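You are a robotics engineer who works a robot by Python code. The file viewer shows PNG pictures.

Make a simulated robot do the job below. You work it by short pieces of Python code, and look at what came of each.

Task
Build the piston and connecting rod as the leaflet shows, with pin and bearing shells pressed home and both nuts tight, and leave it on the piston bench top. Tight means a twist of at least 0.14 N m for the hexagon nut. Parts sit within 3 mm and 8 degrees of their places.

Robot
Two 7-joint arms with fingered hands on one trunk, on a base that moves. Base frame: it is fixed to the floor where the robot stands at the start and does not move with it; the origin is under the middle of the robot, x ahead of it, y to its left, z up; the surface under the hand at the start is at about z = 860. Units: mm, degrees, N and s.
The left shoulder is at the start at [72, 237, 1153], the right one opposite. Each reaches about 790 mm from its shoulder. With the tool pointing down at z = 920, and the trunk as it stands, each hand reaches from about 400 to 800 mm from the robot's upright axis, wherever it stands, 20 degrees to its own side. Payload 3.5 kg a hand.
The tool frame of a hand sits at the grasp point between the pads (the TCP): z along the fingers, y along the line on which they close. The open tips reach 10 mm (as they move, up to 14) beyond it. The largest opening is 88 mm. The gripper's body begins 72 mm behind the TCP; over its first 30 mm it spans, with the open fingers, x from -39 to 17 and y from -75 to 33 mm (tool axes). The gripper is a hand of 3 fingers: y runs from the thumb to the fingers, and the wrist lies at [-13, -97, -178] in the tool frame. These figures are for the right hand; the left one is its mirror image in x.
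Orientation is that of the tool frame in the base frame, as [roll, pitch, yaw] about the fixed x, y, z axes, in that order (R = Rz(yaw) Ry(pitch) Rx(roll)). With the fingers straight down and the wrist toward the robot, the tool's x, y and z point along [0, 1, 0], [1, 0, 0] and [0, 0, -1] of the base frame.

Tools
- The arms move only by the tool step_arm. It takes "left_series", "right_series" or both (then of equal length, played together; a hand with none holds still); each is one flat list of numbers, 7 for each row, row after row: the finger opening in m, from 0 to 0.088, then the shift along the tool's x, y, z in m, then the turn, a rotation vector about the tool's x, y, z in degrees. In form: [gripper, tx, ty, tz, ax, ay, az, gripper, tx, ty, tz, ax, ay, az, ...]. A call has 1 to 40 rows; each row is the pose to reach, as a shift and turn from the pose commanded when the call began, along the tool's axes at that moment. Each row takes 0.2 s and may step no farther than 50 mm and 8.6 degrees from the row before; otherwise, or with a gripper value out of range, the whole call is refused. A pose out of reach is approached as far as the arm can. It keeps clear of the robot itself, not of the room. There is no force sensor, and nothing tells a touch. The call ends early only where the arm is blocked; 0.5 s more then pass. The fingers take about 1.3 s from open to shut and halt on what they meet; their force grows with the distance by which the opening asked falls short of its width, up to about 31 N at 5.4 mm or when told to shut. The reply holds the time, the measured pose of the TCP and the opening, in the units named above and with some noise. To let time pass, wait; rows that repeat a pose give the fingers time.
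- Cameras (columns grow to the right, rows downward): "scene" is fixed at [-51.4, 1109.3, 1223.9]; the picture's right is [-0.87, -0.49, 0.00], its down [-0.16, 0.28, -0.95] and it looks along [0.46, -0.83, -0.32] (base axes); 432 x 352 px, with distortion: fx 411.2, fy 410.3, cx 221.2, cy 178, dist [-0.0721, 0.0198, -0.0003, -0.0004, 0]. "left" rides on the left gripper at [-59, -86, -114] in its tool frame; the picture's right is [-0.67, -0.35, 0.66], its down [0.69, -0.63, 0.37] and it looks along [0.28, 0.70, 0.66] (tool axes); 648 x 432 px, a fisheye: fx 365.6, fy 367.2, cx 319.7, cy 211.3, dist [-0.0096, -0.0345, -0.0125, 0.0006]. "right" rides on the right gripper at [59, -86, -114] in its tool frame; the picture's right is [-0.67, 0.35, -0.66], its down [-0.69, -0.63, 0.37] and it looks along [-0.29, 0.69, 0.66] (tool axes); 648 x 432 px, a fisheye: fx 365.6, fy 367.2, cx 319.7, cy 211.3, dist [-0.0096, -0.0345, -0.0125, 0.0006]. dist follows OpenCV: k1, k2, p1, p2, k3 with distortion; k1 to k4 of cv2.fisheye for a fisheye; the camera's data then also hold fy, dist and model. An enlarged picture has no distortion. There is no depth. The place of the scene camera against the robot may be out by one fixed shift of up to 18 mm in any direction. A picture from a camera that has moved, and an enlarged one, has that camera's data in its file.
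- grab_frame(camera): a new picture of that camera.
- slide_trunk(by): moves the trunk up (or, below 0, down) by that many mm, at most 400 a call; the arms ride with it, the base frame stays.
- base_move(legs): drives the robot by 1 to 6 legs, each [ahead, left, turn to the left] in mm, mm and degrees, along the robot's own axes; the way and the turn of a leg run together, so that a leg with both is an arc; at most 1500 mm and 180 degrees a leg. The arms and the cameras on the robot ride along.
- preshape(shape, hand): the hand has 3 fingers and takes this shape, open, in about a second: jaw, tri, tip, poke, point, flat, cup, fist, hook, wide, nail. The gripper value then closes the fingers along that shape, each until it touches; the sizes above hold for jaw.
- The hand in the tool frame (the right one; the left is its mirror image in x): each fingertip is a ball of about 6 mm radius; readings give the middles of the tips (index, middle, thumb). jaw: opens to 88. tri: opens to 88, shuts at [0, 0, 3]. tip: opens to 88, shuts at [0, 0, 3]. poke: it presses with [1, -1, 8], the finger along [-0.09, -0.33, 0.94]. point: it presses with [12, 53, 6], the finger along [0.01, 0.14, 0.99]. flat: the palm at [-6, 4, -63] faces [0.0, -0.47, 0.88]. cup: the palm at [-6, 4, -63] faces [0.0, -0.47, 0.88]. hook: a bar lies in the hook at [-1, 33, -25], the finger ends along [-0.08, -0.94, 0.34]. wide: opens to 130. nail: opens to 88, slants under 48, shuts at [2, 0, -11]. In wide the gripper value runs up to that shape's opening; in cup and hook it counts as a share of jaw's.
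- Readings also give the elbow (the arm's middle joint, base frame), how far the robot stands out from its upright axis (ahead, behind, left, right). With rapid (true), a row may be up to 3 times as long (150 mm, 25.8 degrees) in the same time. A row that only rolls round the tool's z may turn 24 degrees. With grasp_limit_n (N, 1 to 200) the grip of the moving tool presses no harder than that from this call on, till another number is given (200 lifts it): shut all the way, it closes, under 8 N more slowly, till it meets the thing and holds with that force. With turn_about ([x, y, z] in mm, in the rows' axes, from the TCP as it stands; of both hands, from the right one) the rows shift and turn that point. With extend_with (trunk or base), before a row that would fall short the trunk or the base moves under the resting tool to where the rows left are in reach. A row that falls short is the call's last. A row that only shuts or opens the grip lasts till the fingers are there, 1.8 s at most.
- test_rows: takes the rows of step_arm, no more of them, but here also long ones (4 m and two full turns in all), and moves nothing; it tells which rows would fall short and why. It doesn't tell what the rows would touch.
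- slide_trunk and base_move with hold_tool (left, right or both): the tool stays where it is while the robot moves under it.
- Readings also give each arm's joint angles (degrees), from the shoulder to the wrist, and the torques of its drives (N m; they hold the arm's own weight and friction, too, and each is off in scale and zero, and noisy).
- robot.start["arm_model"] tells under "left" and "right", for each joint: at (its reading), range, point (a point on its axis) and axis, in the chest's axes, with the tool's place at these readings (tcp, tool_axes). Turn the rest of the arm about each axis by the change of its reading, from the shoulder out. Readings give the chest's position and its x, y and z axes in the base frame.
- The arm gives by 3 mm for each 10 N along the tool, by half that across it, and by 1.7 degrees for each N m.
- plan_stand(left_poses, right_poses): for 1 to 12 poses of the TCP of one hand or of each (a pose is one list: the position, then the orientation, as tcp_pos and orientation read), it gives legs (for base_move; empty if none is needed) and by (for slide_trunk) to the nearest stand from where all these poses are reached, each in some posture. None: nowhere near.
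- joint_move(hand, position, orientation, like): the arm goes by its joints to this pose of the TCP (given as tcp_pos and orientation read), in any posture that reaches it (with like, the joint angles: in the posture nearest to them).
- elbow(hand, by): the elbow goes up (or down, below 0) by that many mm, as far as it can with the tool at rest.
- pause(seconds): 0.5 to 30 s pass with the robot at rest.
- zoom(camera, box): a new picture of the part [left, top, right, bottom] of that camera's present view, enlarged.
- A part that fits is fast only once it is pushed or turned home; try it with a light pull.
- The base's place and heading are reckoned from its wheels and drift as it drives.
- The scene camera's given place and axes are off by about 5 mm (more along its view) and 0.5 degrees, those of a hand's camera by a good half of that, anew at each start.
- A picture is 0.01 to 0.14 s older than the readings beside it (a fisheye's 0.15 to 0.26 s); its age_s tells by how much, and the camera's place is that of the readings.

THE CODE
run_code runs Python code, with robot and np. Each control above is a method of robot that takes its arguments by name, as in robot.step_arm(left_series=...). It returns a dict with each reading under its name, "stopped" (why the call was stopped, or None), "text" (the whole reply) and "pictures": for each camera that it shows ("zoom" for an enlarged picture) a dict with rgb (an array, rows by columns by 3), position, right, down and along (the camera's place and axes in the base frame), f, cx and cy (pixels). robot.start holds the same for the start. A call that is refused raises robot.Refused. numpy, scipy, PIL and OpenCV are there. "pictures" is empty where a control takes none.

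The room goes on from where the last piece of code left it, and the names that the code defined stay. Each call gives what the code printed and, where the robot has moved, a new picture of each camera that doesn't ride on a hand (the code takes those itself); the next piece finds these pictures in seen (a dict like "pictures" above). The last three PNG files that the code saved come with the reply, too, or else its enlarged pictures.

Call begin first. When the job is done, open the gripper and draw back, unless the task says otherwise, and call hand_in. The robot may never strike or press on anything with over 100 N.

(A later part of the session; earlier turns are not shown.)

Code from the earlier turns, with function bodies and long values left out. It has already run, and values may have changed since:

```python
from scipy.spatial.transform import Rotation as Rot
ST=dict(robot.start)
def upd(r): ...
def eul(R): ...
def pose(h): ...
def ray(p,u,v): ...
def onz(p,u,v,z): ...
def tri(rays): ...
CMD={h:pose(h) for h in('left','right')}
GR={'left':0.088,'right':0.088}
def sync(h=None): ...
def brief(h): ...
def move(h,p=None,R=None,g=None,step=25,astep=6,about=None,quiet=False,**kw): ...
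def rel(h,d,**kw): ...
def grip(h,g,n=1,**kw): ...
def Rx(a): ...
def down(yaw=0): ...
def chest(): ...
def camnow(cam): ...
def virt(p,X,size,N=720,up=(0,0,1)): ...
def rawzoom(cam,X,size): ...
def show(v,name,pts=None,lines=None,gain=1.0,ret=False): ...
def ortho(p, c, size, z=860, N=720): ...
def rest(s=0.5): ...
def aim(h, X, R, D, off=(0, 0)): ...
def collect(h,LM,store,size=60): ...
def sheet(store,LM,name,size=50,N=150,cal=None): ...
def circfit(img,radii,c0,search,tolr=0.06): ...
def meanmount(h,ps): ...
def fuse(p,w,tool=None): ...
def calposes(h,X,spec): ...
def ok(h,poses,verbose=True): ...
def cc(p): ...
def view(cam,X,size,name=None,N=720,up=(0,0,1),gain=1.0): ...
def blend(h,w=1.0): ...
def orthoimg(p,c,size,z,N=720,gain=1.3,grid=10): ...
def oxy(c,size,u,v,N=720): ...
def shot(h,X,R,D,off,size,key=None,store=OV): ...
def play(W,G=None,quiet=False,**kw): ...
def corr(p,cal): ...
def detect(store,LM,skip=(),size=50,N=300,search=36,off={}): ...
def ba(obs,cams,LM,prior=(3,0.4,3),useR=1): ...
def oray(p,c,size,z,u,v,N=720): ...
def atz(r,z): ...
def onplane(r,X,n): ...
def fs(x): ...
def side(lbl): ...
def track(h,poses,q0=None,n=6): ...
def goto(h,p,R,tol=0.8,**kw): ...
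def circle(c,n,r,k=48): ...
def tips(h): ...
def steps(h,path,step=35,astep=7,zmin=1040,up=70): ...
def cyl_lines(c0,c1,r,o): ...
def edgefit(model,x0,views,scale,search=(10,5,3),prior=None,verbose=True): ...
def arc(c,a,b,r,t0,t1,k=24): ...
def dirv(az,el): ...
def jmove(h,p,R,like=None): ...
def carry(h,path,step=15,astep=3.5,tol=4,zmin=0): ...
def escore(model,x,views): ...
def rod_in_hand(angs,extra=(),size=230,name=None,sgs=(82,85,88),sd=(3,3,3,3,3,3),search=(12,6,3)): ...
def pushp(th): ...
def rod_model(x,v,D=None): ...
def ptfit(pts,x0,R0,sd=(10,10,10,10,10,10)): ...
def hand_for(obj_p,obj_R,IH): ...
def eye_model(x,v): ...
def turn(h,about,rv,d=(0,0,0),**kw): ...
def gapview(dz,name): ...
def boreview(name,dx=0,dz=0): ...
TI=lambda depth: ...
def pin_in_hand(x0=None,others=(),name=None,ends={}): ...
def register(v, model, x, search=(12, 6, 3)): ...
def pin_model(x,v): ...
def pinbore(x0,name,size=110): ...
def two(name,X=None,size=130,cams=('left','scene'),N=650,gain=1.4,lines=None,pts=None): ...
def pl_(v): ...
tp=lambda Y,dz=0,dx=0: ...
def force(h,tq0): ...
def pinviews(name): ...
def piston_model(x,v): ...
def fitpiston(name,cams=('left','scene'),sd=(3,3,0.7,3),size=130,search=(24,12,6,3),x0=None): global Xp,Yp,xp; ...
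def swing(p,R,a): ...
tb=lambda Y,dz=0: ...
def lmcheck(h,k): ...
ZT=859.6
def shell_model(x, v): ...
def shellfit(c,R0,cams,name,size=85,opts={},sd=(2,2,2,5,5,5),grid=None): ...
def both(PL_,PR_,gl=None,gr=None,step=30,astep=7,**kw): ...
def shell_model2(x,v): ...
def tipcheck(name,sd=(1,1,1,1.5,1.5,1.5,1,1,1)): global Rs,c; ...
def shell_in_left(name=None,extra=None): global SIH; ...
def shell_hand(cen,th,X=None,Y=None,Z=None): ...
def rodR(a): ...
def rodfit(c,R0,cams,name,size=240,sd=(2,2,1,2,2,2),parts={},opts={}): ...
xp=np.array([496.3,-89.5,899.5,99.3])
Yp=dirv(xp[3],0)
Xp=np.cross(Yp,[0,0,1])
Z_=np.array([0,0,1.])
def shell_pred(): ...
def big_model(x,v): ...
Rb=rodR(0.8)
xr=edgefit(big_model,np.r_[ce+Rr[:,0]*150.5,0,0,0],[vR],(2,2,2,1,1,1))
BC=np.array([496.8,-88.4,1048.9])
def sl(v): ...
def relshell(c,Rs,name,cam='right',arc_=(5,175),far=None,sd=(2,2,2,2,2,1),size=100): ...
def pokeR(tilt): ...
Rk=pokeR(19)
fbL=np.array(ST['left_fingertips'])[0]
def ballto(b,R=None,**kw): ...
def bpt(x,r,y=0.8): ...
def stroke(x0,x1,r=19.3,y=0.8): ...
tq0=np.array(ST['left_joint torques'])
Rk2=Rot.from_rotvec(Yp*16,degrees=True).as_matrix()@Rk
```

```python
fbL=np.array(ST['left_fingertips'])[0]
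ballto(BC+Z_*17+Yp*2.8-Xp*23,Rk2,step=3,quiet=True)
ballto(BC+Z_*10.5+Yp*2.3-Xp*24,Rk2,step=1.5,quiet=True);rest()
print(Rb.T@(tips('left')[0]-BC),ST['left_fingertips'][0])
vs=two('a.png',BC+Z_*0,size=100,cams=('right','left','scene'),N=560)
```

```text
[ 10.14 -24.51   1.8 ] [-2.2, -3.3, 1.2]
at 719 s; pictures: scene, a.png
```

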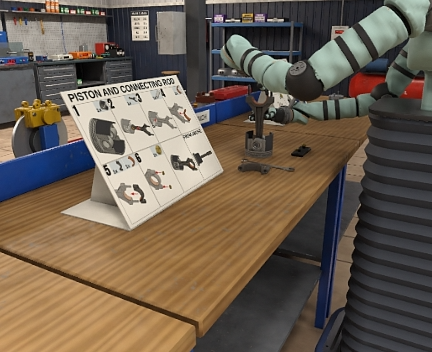

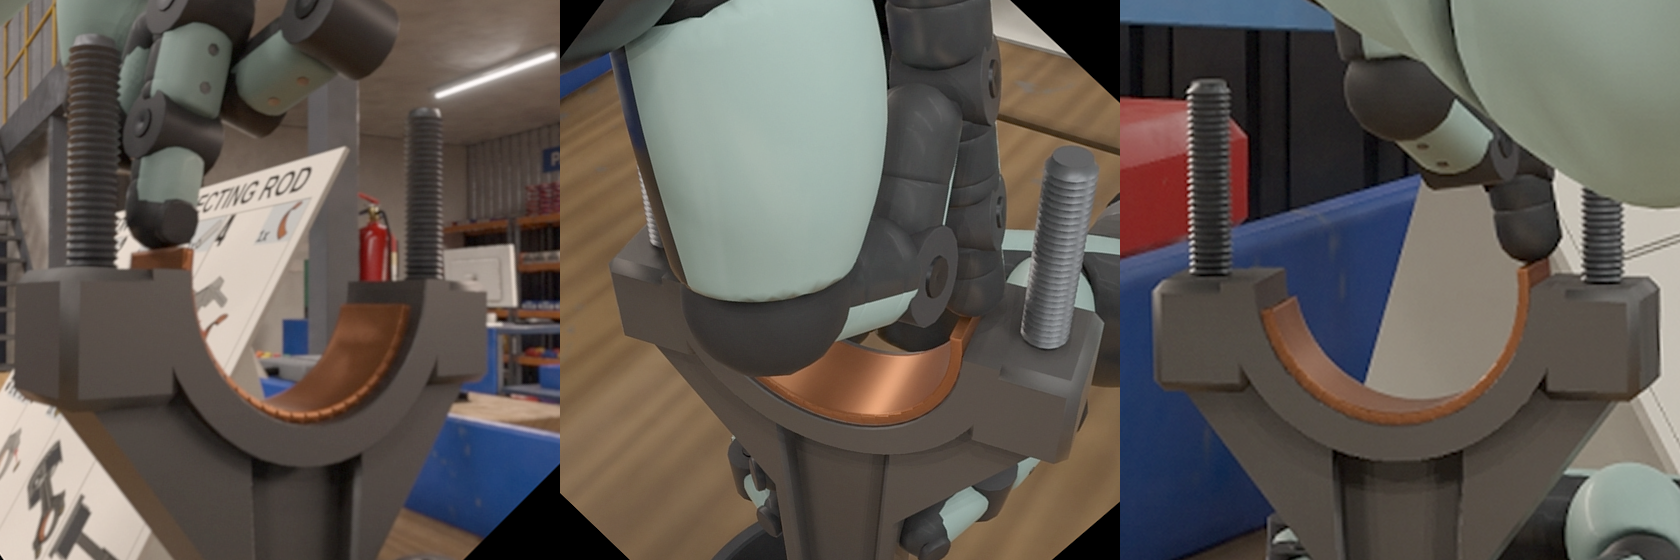

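```python
ballto(BC+Z_*6.6+Yp*0.6-Xp*24.2,Rk2,step=1.0,quiet=True);rest()
print(Rb.T@(tips('left')[0]-BC),ST['left_fingertips'][0])
vs=two('a.png',BC+Z_*0,size=100,cams=('right','left','scene'),N=560)
```

```text
[  5.74 -24.86  -0.67] [-2.2, -3.3, 1.2]
at 720 s; pictures: scene, a.png
```

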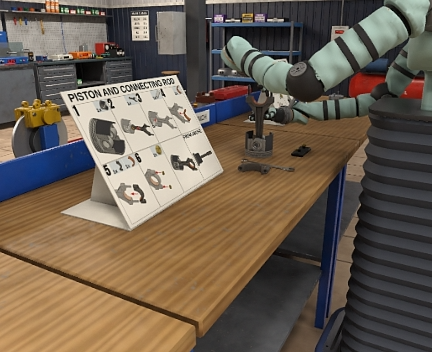

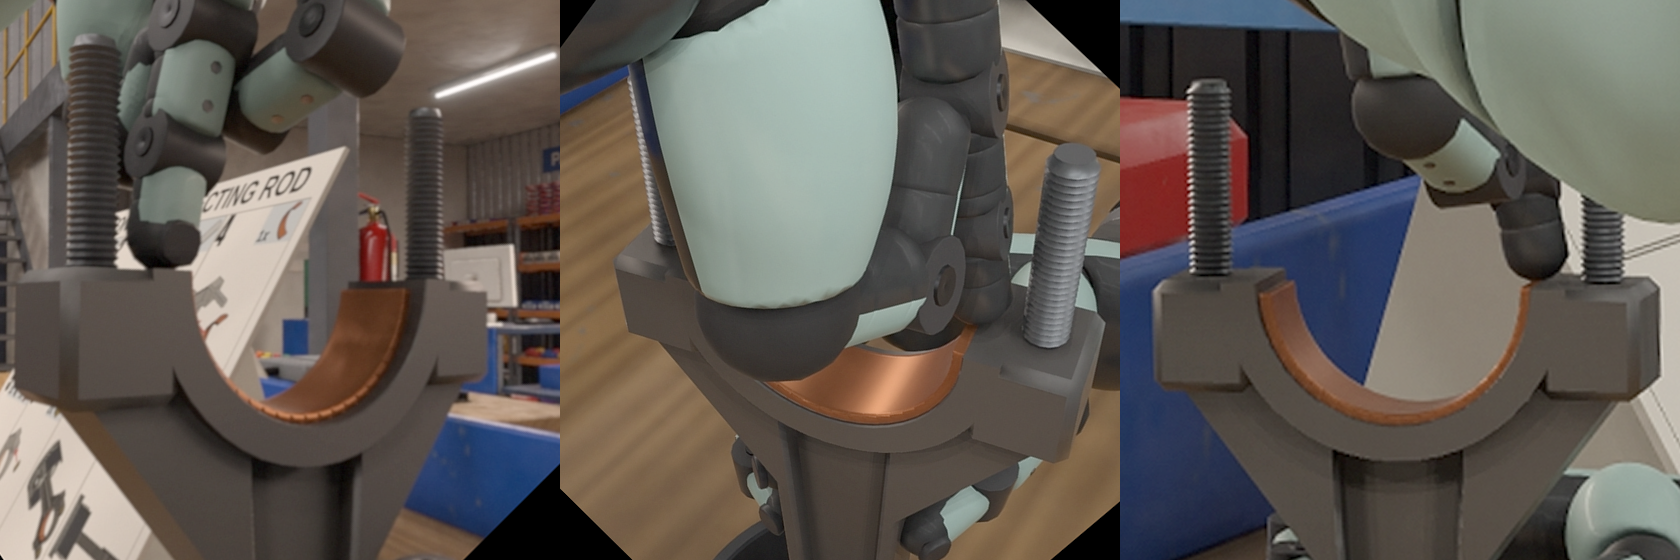

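```python
rel('left',Z_*10+Xp*2,step=4,quiet=True)
ballto(BC+Z_*25+Yp*2,Rk,step=8,astep=4,quiet=True);rest()
vs=two('a.png',BC-Z_*8,size=75,cams=('right','left','scene'),N=640)
```

```text
at 723 s; pictures: scene, a.png
```

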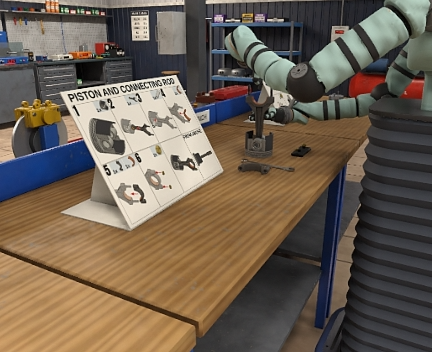

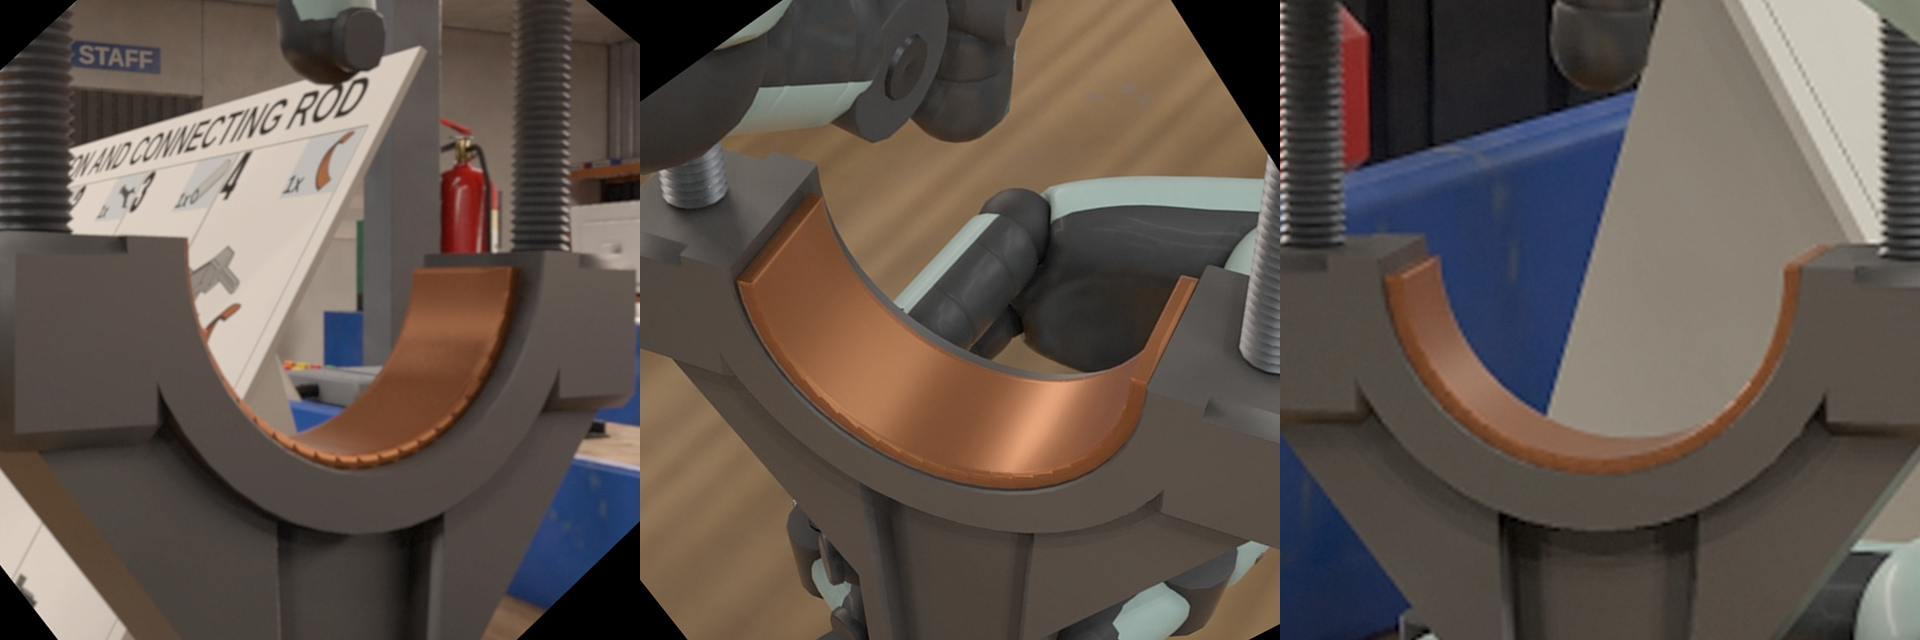

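```python
ballto(bpt(0,13,1.5),step=8,quiet=True);rest();tq0=np.array(ST['left_joint torques'])
print(Rb.T@(tips('left')[0]-BC),ST['left_fingertips'][0])
ballto(bpt(0,19,1.0),step=2,quiet=True);rest()
print(Rb.T@(tips('left')[0]-BC),ST['left_fingertips'][0],force('left',tq0))
vs=two('a.png',BC-Z_*8,size=75,cams=('right','left'),N=640)
rel('left',-Yp*2.5+Xp*0.8,step=1,quiet=True);rest()
print(Rb.T@(tips('left')[0]-BC),ST['left_fingertips'][0],force('left',tq0))
vs=two('b.png',BC-Z_*8,size=75,cams=('right','left'),N=640)
```

```text
[-14.69   0.07   0.66] [-2.2, -3.3, 1.2]
[-17.13   0.28  -3.08] [-2.1, -0.5, 2.0] [ 2.29  0.06 -5.2 ]
[-16.6   -0.35  -7.03] [-2.0, 0.8, 2.3] [ 2.59 -3.59 -8.41]
at 728 s; pictures: scene, a.png, b.png
```

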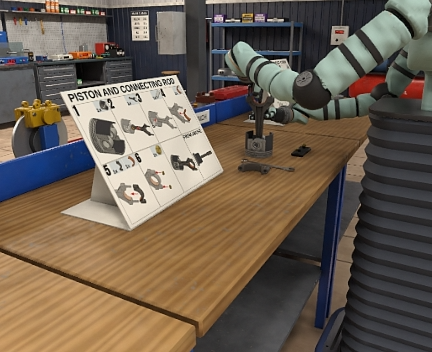

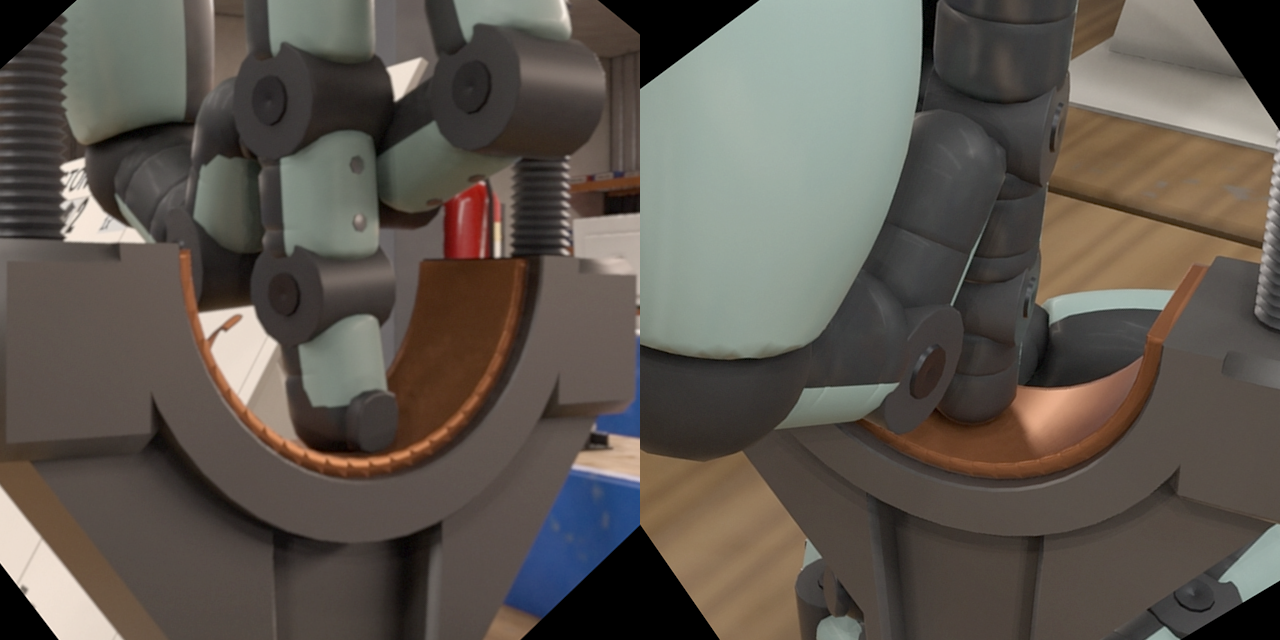

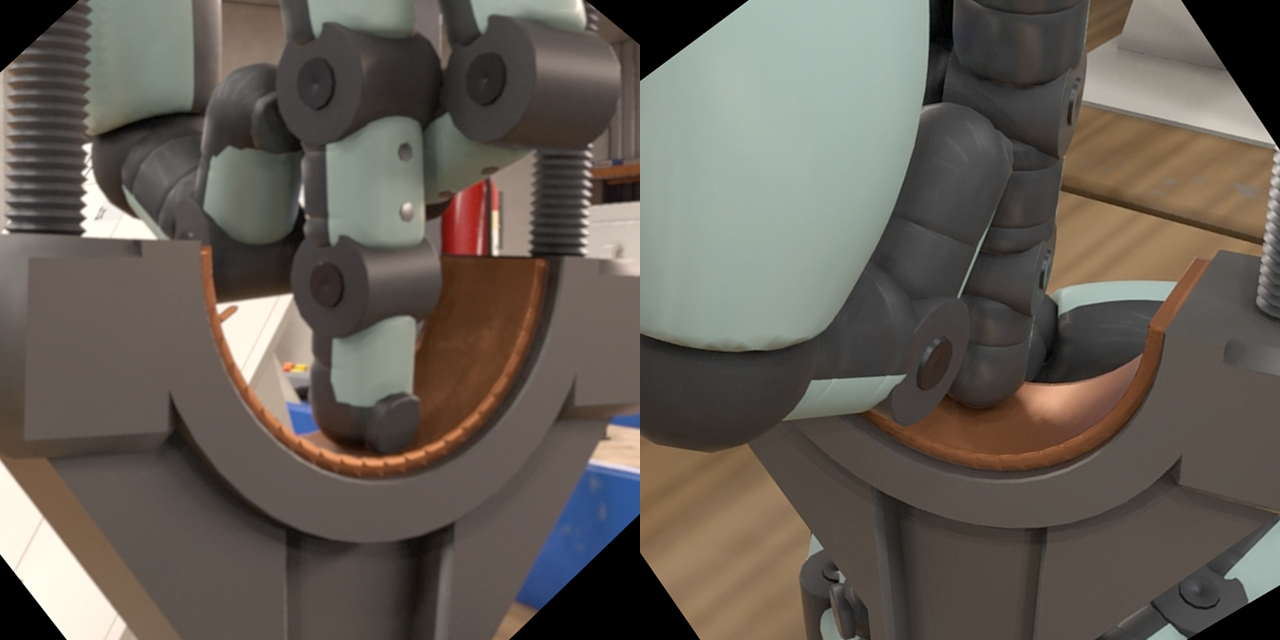

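```python
rel('left',Yp*3,step=1.5,quiet=True);rel('left',Z_*6,step=2,quiet=True);rest()
fbL=np.array(ST['left_fingertips'])[0]
v=view('right',BC,100,None,N=700);v['R0']=Rb;v['parts']='ops';xb=edgefit(big_model,xr,[v],(2,2,1,1,1,1),search=(14,8,4,3))
vs=two('a.png',BC-Z_*8,size=75,cams=('right','left'),N=640)
ballto(bpt(0,13,1.5),step=8,quiet=True);rest();tq0=np.array(ST['left_joint torques'])
print(Rb.T@(tips('left')[0]-BC),ST['left_fingertips'][0])
for r_ in(19,22,25,27.5):
    ballto(bpt(0,r_,1.5),step=1.5,quiet=True);rest()
    F=force('left',tq0);print(r_,Rb.T@(tips('left')[0]-BC),ST['left_fingertips'][0],F)
    if -F[2]>19 or abs((tips('left')[0]-BC)@Yp)>5: break
vs=two('b.png',BC-Z_*8,size=75,cams=('right','left'),N=640)
```

```text
fit [ 497.99  -88.15 1049.14   -0.45    0.25    0.57] inl 0.93
[-14.18  -0.92   1.29] [-2.7, -2.6, 1.2]
19 [-16.96  -0.93  -0.21] [-2.1, -1.4, 1.7] [ 2.59 -1.03 -6.4 ]
22 [-17.14  -0.83  -1.57] [-1.8, 0.8, 3.3] [  3.04  -2.3  -12.49]
25 [-16.42  -1.    -1.92] [-1.7, 1.6, 2.5] [  4.01  -3.44 -17.19]
27.5 [-17.94  -0.04  -1.  ] [-0.6, 1.4, 3.1] [  5.47  -5.06 -23.67]
at 737 s; pictures: scene, a.png, b.png
```

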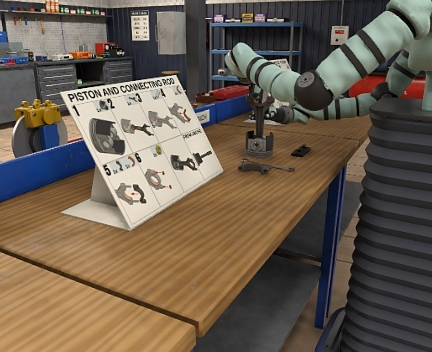

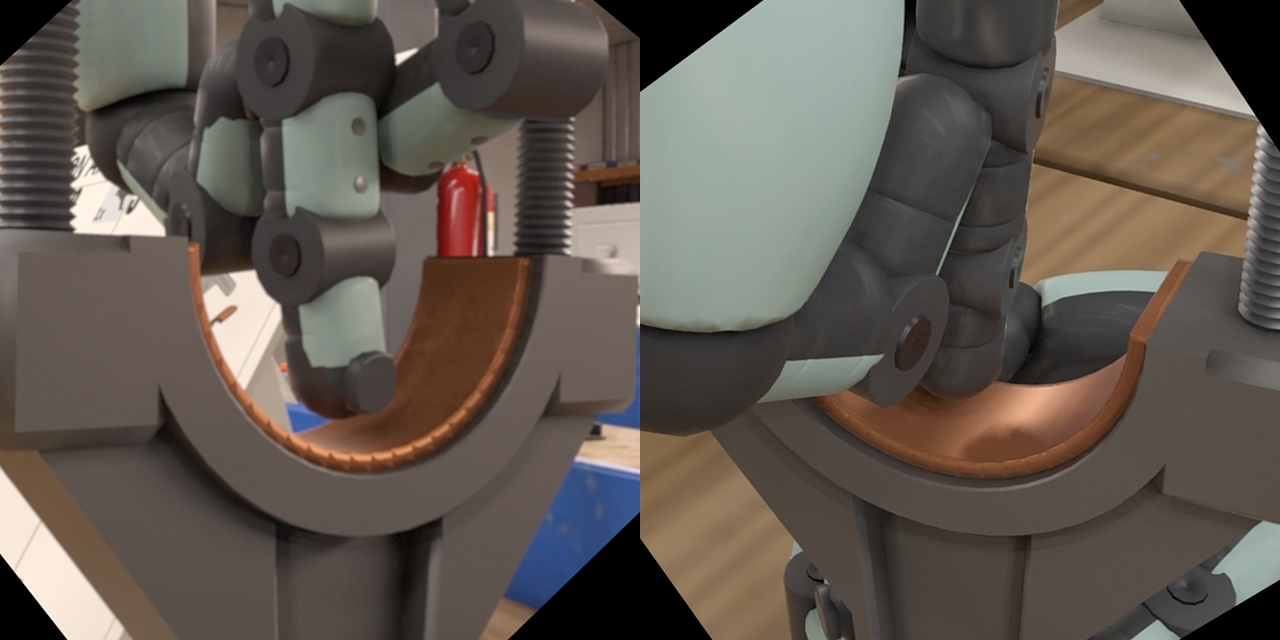

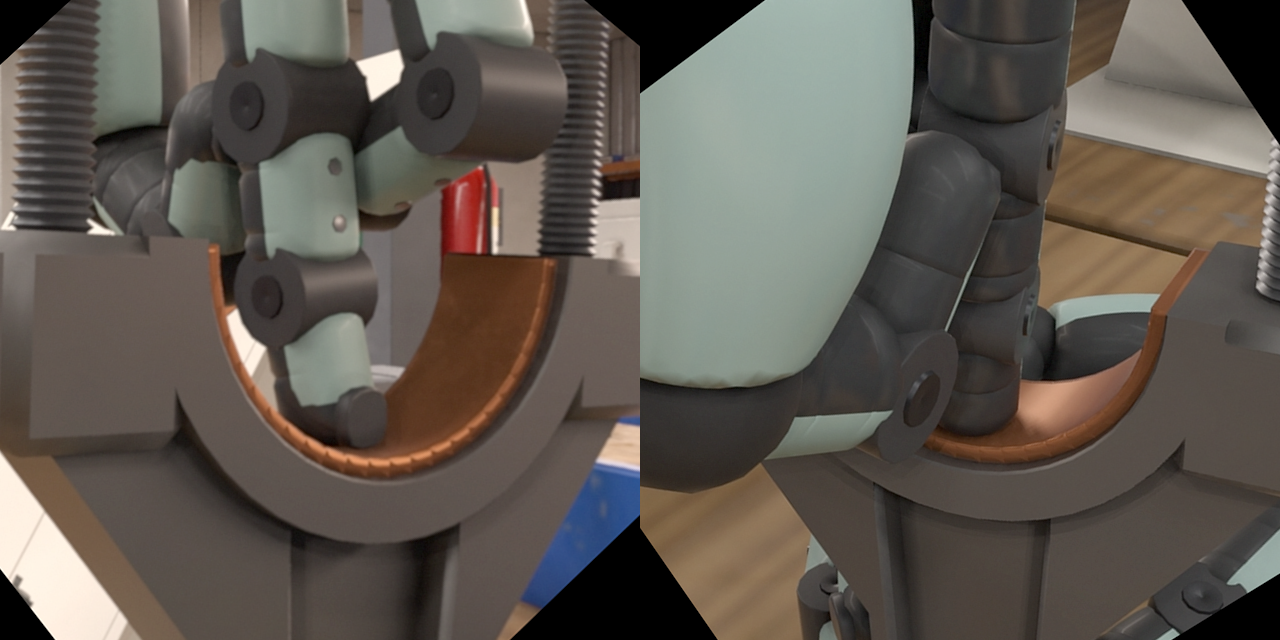

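```python
ballto(bpt(0,13,1.5),step=3,quiet=True);ballto(BC+Z_*60+Yp*3,step=15,quiet=True);rest()
vs=two('a.png',BC-Z_*8,size=90,cams=('right','left','scene'),N=560)
A0=np.array([746,52,ZT+13.5])
for tl in(0,15,25,35):
    R=down(0)@Rx(-tl);print(tl,R[:,2].round(2),robot.plan_stand(left_poses=[list(map(float,np.r_[A0+[12,0,0],eul(R)]))])['text'].split('\n')[0])
for tl in(-15,-25,-35):
    R=down(0)@Rx(-tl);print(tl,R[:,2].round(2),robot.plan_stand(left_poses=[list(map(float,np.r_[A0+[12,0,0],eul(R)]))])['text'].split('\n')[0])
```

```text
0 [ 0.  0. -1.] legs: [[75.0, 0.0, 0.0]]
15 [ 0.26  0.   -0.97] legs: [[75.0, 0.0, 0.0]]
25 [ 0.42  0.   -0.91] legs: []
35 [ 0.57  0.   -0.82] legs: []
-15 [-0.26  0.   -0.97] legs: [[150.0, 0.0, 0.0], [0.0, 0.0, -15.0]]
-25 [-0.42  0.   -0.91] legs: [[150.0, 0.0, 0.0], [0.0, 0.0, -15.0]]
-35 [-0.57  0.   -0.82] legs: [[150.0, 0.0, 0.0], [0.0, 0.0, -15.0]]
at 740 s; pictures: scene, a.png
```

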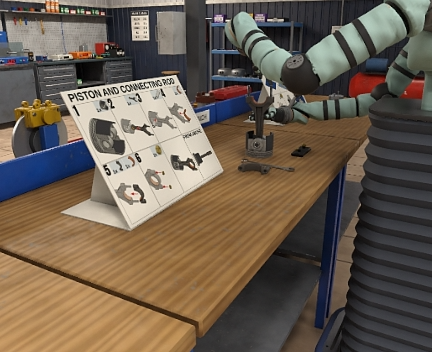

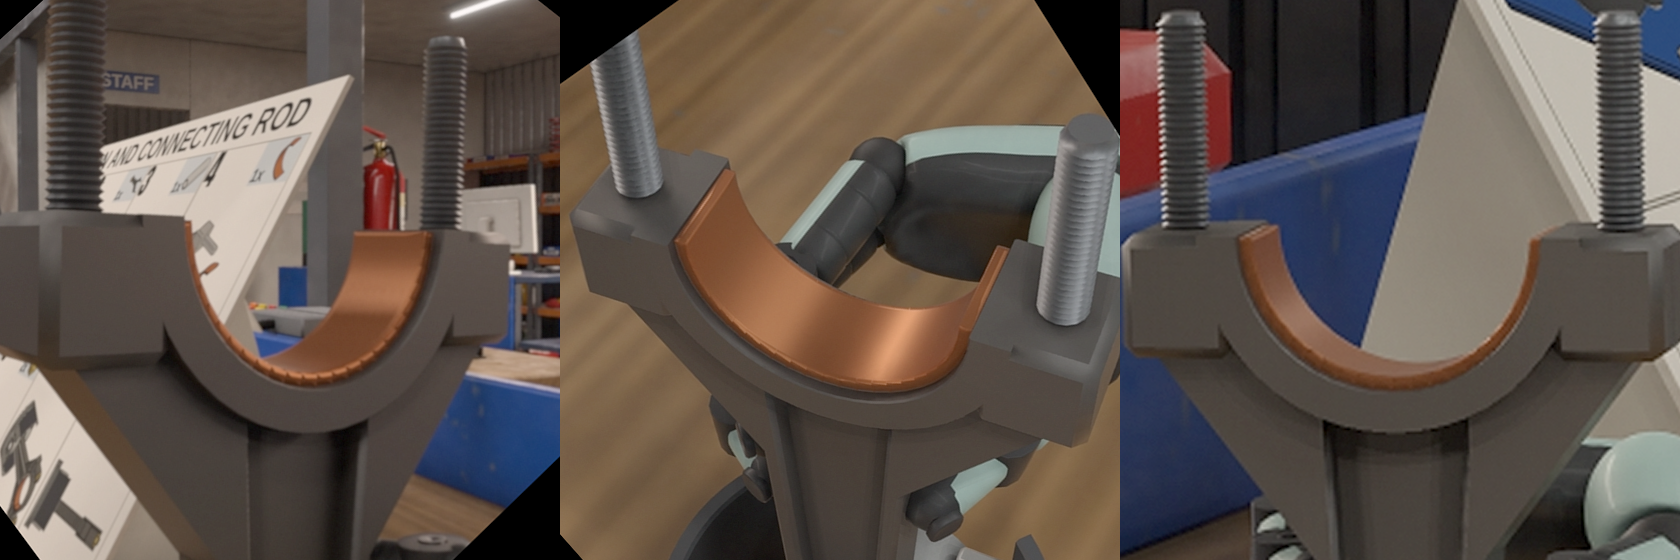

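```python
steps('left',[(np.array([460,20,1110.]),down(-45))],zmin=0)
p0,R0=CMD['right']
play({'right':[swing(p0,R0,a) for a in np.linspace(0,39.0,21)[1:]]});rest()
grip('right',52,5,grasp_limit_n=200);rest()
two('a.png',xp[:3]+[40,0,80],size=280,cams=('scene','right'))
```

```text
left: [459.4, 19.1, 1110.1] [180.0, 0.3, 45.2] open 0.0 q [42.2, 47.5, -29.7, 112.8, 89.9, -92.4, 36.8] (array([-0.6, -0.9,  0.1]), array([-0.2,  0.2,  0.2])) [224.0, 292.0, 1182.7]
right: [551.2, -82.6, 968.4] [-90.0, -50.5, 8.8] open 18.4 q [42.0, 11.0, -33.7, 47.0, 115.3, -48.0, 52.7] err (array([1.4, 0. , 2.3]), array([-0. ,  0.3, -0.2]))
right: [548.5, -84.8, 968.3] [-90.0, -50.5, 8.9] open 51.2 q [41.8, 11.1, -33.8, 47.4, 115.1, -47.9, 52.8] err (array([-1.3, -2.2,  2.2]), array([-0. ,  0.3, -0.1]))
at 750 s; pictures: scene, a.png
```

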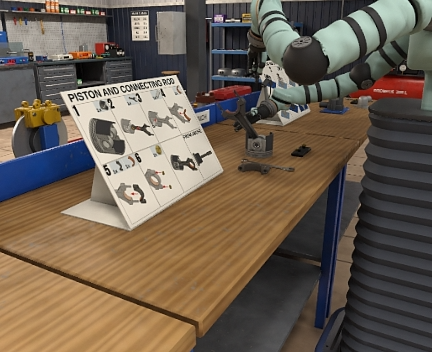

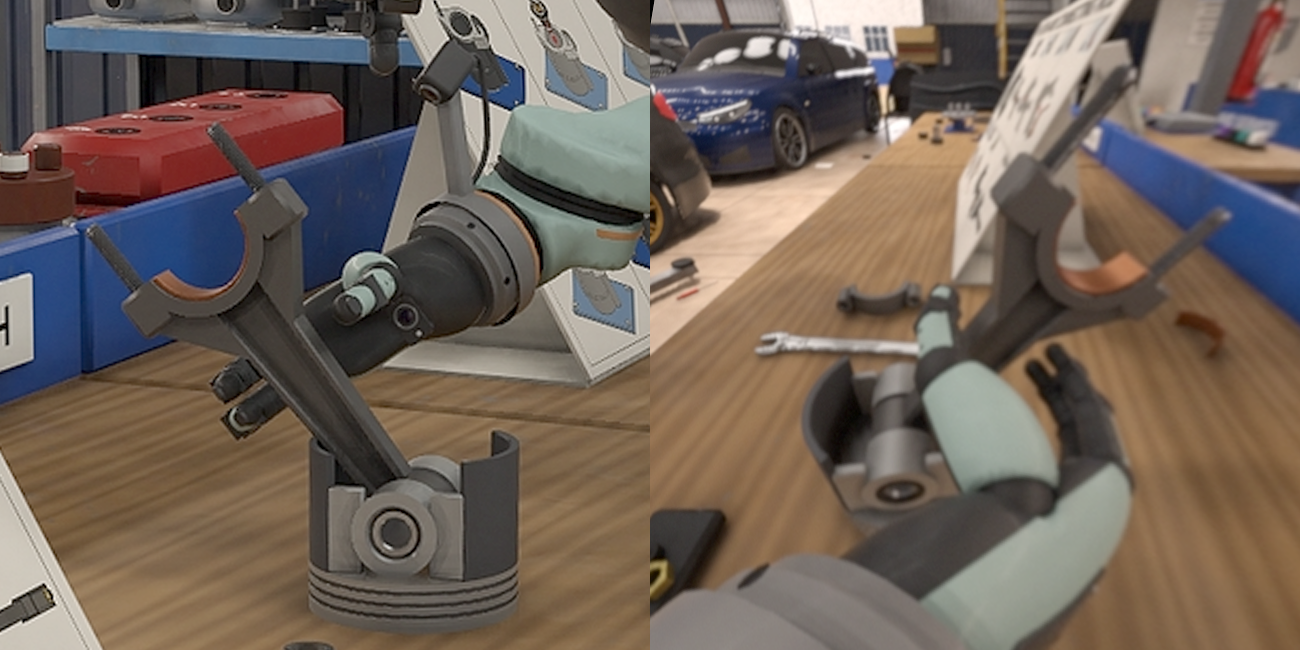

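```python
rel('right',-Yp*70,step=15,quiet=True)
steps('right',[(np.array([520,-260,1190.]),CMD['right'][1])],zmin=0)
upd(robot.preshape(shape='jaw',hand='left'));GR['left']=0.04
steps('left',[(np.array([490,30,1200.]),down(-15)@Rx(-25))],zmin=0)
print(ST['chest position'],ST['trunk travel left (down, up)'])
R=down(-8)@Rx(-25);print(robot.plan_stand(left_poses=[list(map(float,np.r_[A0+[12,0,0],eul(R)]))])['text'])
```

```text
right: [518.5, -260.9, 1190.7] [-89.7, -50.5, 8.7] open 51.2 q [40.1, 52.3, -29.0, 92.1, 126.0, -59.1, 89.5] (array([-1.5, -0.9,  0.7]), array([ 0.1,  0.3, -0. ])) [207.2, -573.4, 1194.6]
left: [490.2, 28.2, 1199.7] [155.2, 0.0, 75.1] open 40.0 q [38.7, 44.8, -22.5, 127.9, 57.7, -95.2, 69.8] (array([ 0.2, -1.8, -0.3]), array([0.1, 0.2, 0.1])) [212.2, 293.0, 1167.1]
[-24.7, -128.6, 1312.1] [-388.0, 67.0]
legs: [[75.0, 0.0, 0.0]]
by: -200.0
at 757 s; pictures: scene
```

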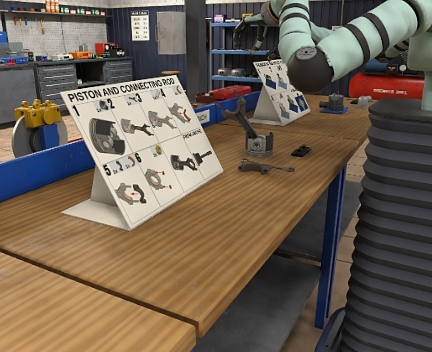

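```python
r=upd(robot.slide_trunk(by=-200));rest();print(r['stopped']);sync('left');sync('right')
for h in('left','right'):print(brief(h),ST[h+'_elbow'])
print(ST['chest position'],ST['chest axes'])
for yw in(0,-12):
  for tl in(0,10,20,30):
    R=down(yw)@Rx(-tl);print(yw,tl,ok('left',[(np.array([620,45,960.]),R),(A0+[8,0,40],R),(A0+[8,0,0],R)],verbose=False))
two('a.png',A0,size=130,cams=('left','right'))
```

```text
None
left: [490.1, 28.8, 999.9] [155.0, 0.3, 75.1] open 40.0 q [46.2, 53.9, -20.8, 140.0, 63.0, -101.7, 82.1] [255.8, 317.7, 977.3]
right: [517.7, -261.5, 991.9] [-89.9, -50.7, 9.0] open 51.2 q [42.9, 64.9, -28.0, 107.3, 125.9, -49.1, 92.1] [226.0, -611.3, 1005.8]
[27.2, -129.2, 1109.5] [[0.9819, 0.0019, -0.1892], [-0.0018, 1.0, 0.0003], [0.1892, 0.0001, 0.9819]]
0 0 True
0 10 True
0 20 True
0 30 True
-12 0 True
-12 10 True
-12 20 True
-12 30 True
at 761 s; pictures: scene, a.png
```

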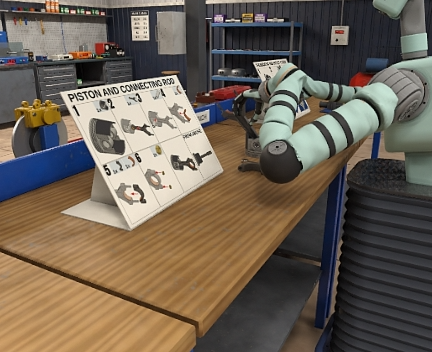

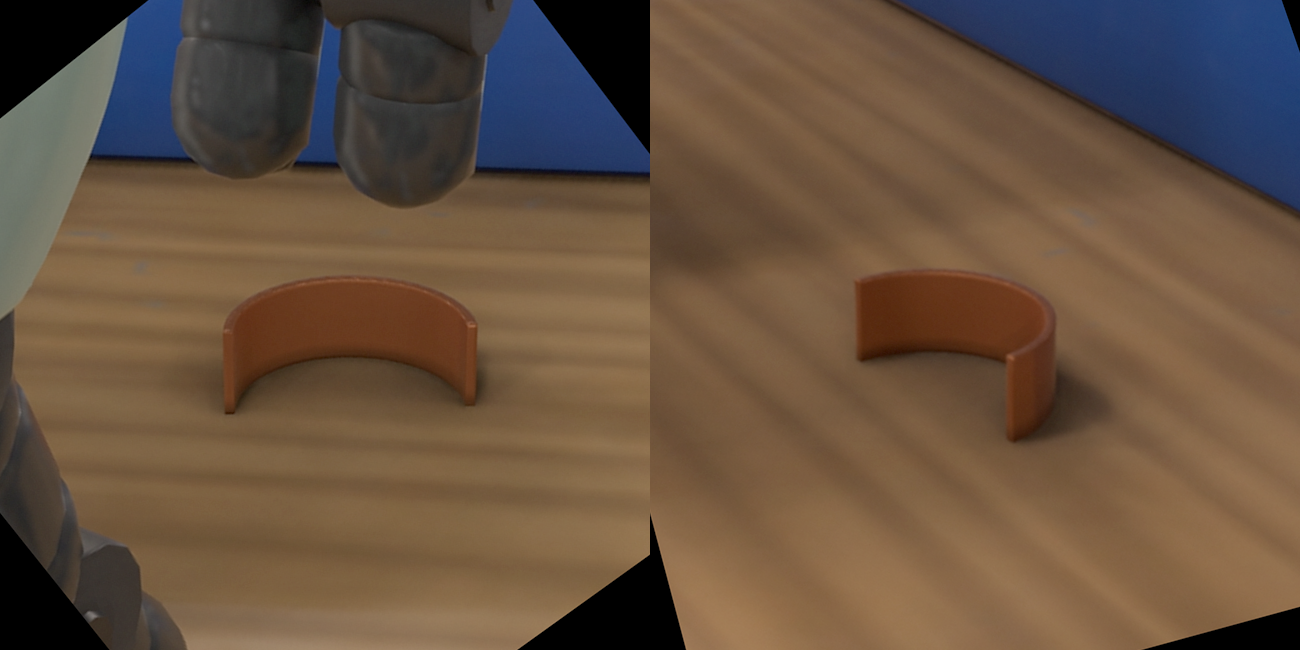

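```python
vs=[view(c,A0,130,None,N=650) for c in('left','right')]
e1=tri([ray(vs[0],229,412),ray(vs[1],210,359)]);e2=tri([ray(vs[0],470,405),ray(vs[1],363,440)]);print(e1,e2)
e1=onz(vs[0],229,412,ZT);e2=onz(vs[0],470,405,ZT);print(e1,e2)
X_=(e2-e1)/np.linalg.norm(e2-e1);R0=np.stack([X_,np.cross([0,0,1.],X_),[0,0,1.]],1);cS=(e1+e2)/2+[0,0,8.9];print(cS,R0[:,1])
Rg=down(4)@Rx(-6)
pa=[(np.array([580,45,1000.]),down(-5)@Rx(-15)),(np.array([680,55,950.]),down(0)@Rx(-8)),(cS+R0[:,1]*22+[0,0,50],Rg)]
track('left',pa)
```

```text
(array([728.47,  68.84, 862.12]), [0.44614072148261225, 0.4461407214825769]) (array([737.88,  22.16, 861.7 ]), [0.531159580651783, 0.5311595806519903])
[732.1   69.39 859.6 ] [740.65  22.18 859.6 ]
[736.38  45.78 868.5 ] [ 0.98  0.18 -0.  ]
   left [ 580.   45. 1000.] [ 66.  57. -36. 115.  70. -99.  85.] 0.0 elbow [ 305.  301. 1045.] wrist [ 442.   70. 1147.]
   left [680.  55. 950.] [ 74.  46. -44.  83.  67. -86.  71.] 0.0 elbow [ 344.  246. 1048.] wrist [ 559.   68. 1113.]
   left [758.  50. 918.] [ 83.  32. -47.  48.  62. -72.  56.] 0.0 elbow [ 377.  162. 1062.] wrist [ 643.   54. 1085.]
at 761 s; pictures: 1225_zoom.png, 1226_zoom.png
```

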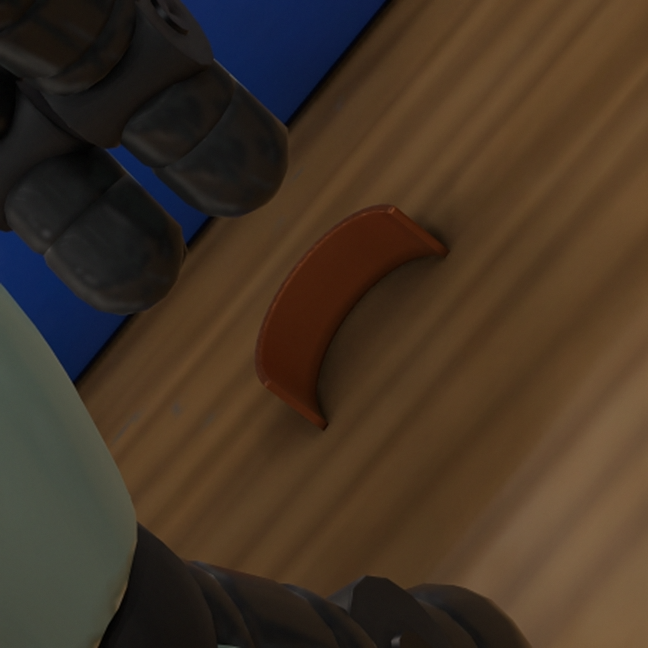

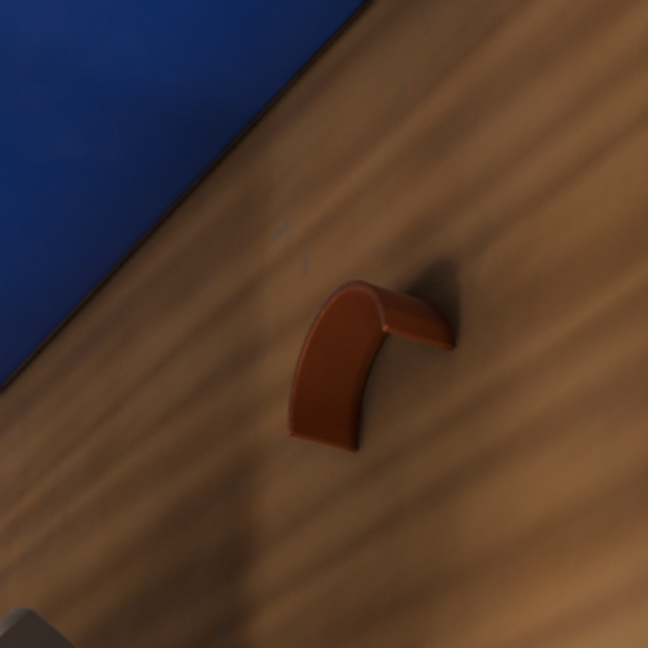

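```python
steps('left',pa[:2],step=25,zmin=1020,up=50)
two('a.png',np.array([600,50,1000.]),size=480,cams=('scene','right'))
cS,RS,_=shellfit(cS,R0,['left'],'b.png',sd=(3,3,0.2,0.3,0.3,4),opts={'left':{'far':('ri',10,170),'sends':(1,-1)}})
```

```text
left: [581.2, 45.3, 998.5] [165.4, -0.2, 85.0] open 40.0 q [60.3, 49.0, -26.5, 115.8, 70.1, -107.8, 82.1] (array([ 1.2,  0.3, -1.5]), array([0.2, 0.4, 0. ])) [308.2, 279.1, 1007.0]
  elbow [305.3, 308.4, 1059.9]
left: [680.0, 56.1, 947.4] [172.2, 0.0, 90.1] open 40.0 q [72.8, 46.4, -42.6, 85.0, 66.5, -87.8, 71.8] (array([ 0. ,  1.1, -2.6]), array([-0. ,  0.2,  0.1])) [340.9, 249.2, 1044.4]
shell [733.28  44.97 869.67] rot about own axes [ 0.31 -0.06  0.44] score 2.06
at 766 s; pictures: scene, a.png, b.png
```

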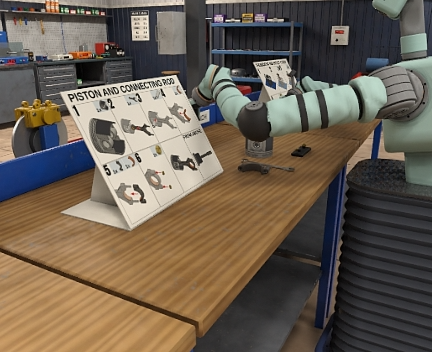

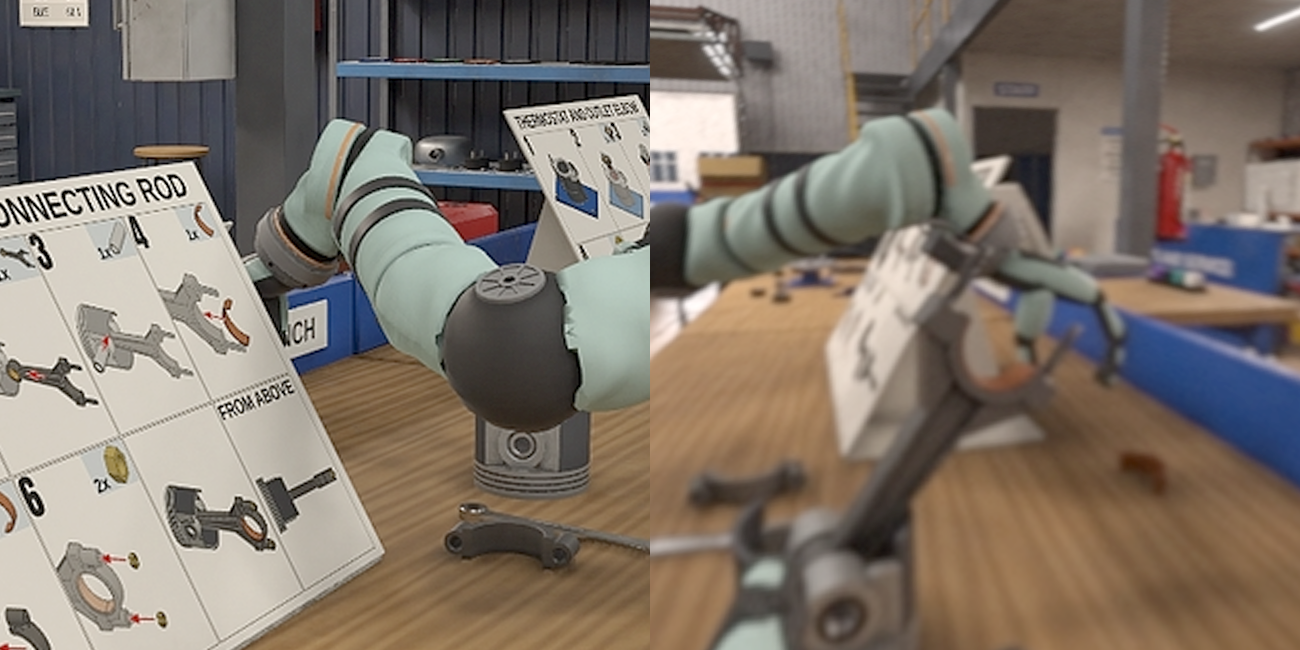

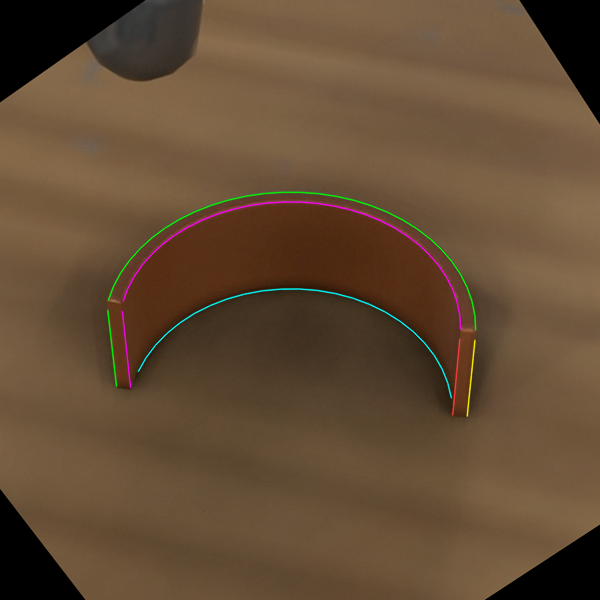

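```python
psi=7;Rg=down(psi)
pg=cS+dirv(psi,0)*23.1-Rg[:,0]*2;pg[2]=ZT+14.5
print(ok('left',[(pg+[0,0,30],Rg),(pg,Rg)]))
move('left',pg+[0,0,45],Rg,g=18,step=15,quiet=True);move('left',pg+[0,0,22],Rg,step=8);rest()
cS,RS,_=shellfit(cS,R0,['left'],'b.png',sd=(3,3,0.5,0.3,0.3,4),opts={'left':{'arc':(2,60),'sends':(1,)}})
t,R=pose('left');print(R.T@(cS-t),ST['left_elbow'])
two('a.png',np.array([640,50,980.]),size=420,cams=('scene','right'))
```

```text
True
left: [756.9, 45.9, 893.8] [-179.9, -0.1, 97.1] open 17.7 q [85.0, 27.1, -45.2, 39.1, 63.8, -75.4, 55.8] err (array([ 0.5,  0.1, -2.3]), array([0.1, 0.1, 0.1]))
shell [733.79  45.8  869.65] rot about own axes [-0.   -0.08  1.71] score 2.07
[  2.62 -22.92  24.2 ] [383.0, 139.2, 1063.9]
at 769 s; pictures: scene, b.png, a.png
```

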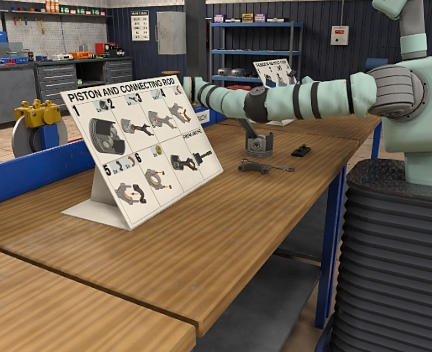

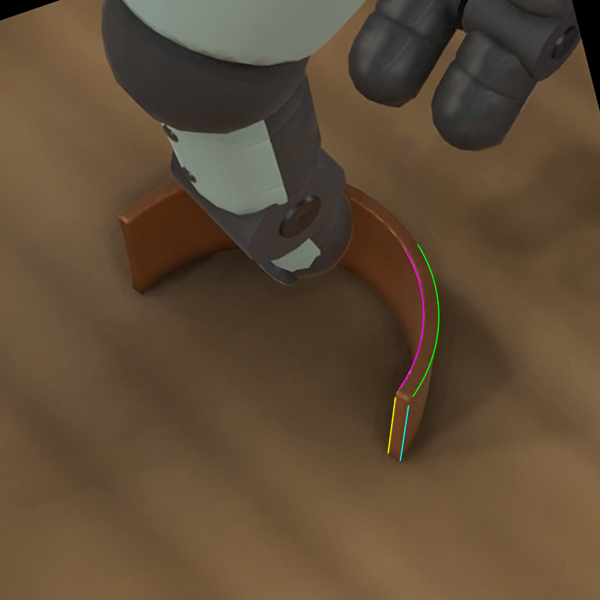

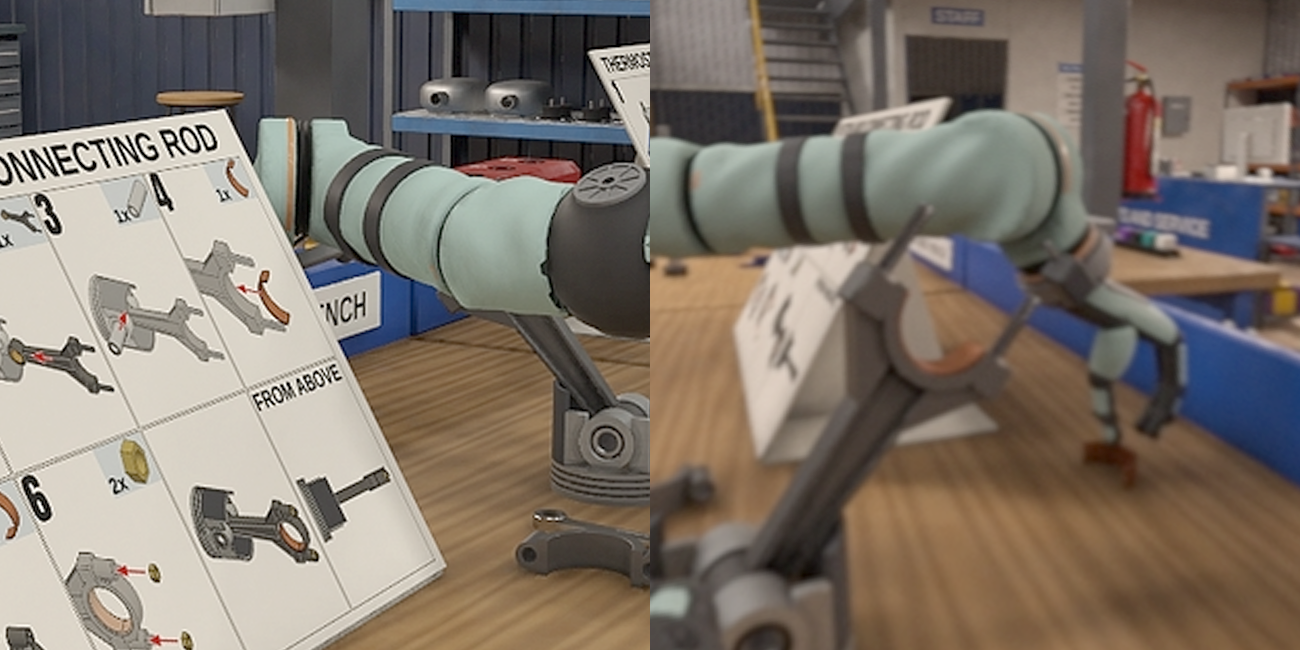

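```python
rel('left',[0,0.5,-19],step=5);rest()
grip('left',0,1,grasp_limit_n=5);rest(1)
t,R=pose('left');print(R.T@(cS-t),ST['left_fingertips'])
rel('left',[0,0,15],step=4,quiet=True);rest()
t,R=pose('left')
cS2,RS2,_=shellfit(cS+[0,0,15],RS,['left'],'b.png',sd=(2,2,2,3,3,4),opts={'left':{'arc':(2,60),'sends':(1,)}})
IHs=(R.T@(cS2-t),R.T@RS2);print(IHs)
two('a.png',cS2,size=120,cams=('left','right'))
```

```text
left: [757.6, 47.0, 876.6] [-179.8, -0.1, 97.1] open 17.7 q [83.9, 26.1, -45.6, 37.3, 62.5, -72.5, 54.7] err (array([ 1.2,  0.7, -0.5]), array([0.1, 0.2, 0.1]))
left: [756.2, 47.3, 876.4] [-179.9, -0.1, 97.1] open 0.0 q [83.6, 26.3, -45.6, 37.9, 62.4, -72.6, 55.0] err (array([-0.2,  1. , -0.7]), array([0.1, 0.1, 0.1]))
[  1.18 -22.52   6.79] [[-5.4, 3.2, 3.8], [10.1, 2.1, 4.2], [-0.3, -7.7, 2.7]]
shell [733.2   46.11 885.34] rot about own axes [7.49 3.33 2.  ] score 1.59
(array([  1.26, -23.82,   5.3 ]), array([[-0.99,  0.12, -0.07],
       [ 0.12,  0.98, -0.13],
       [ 0.05, -0.13, -0.99]]))
at 775 s; pictures: scene, b.png, a.png
```

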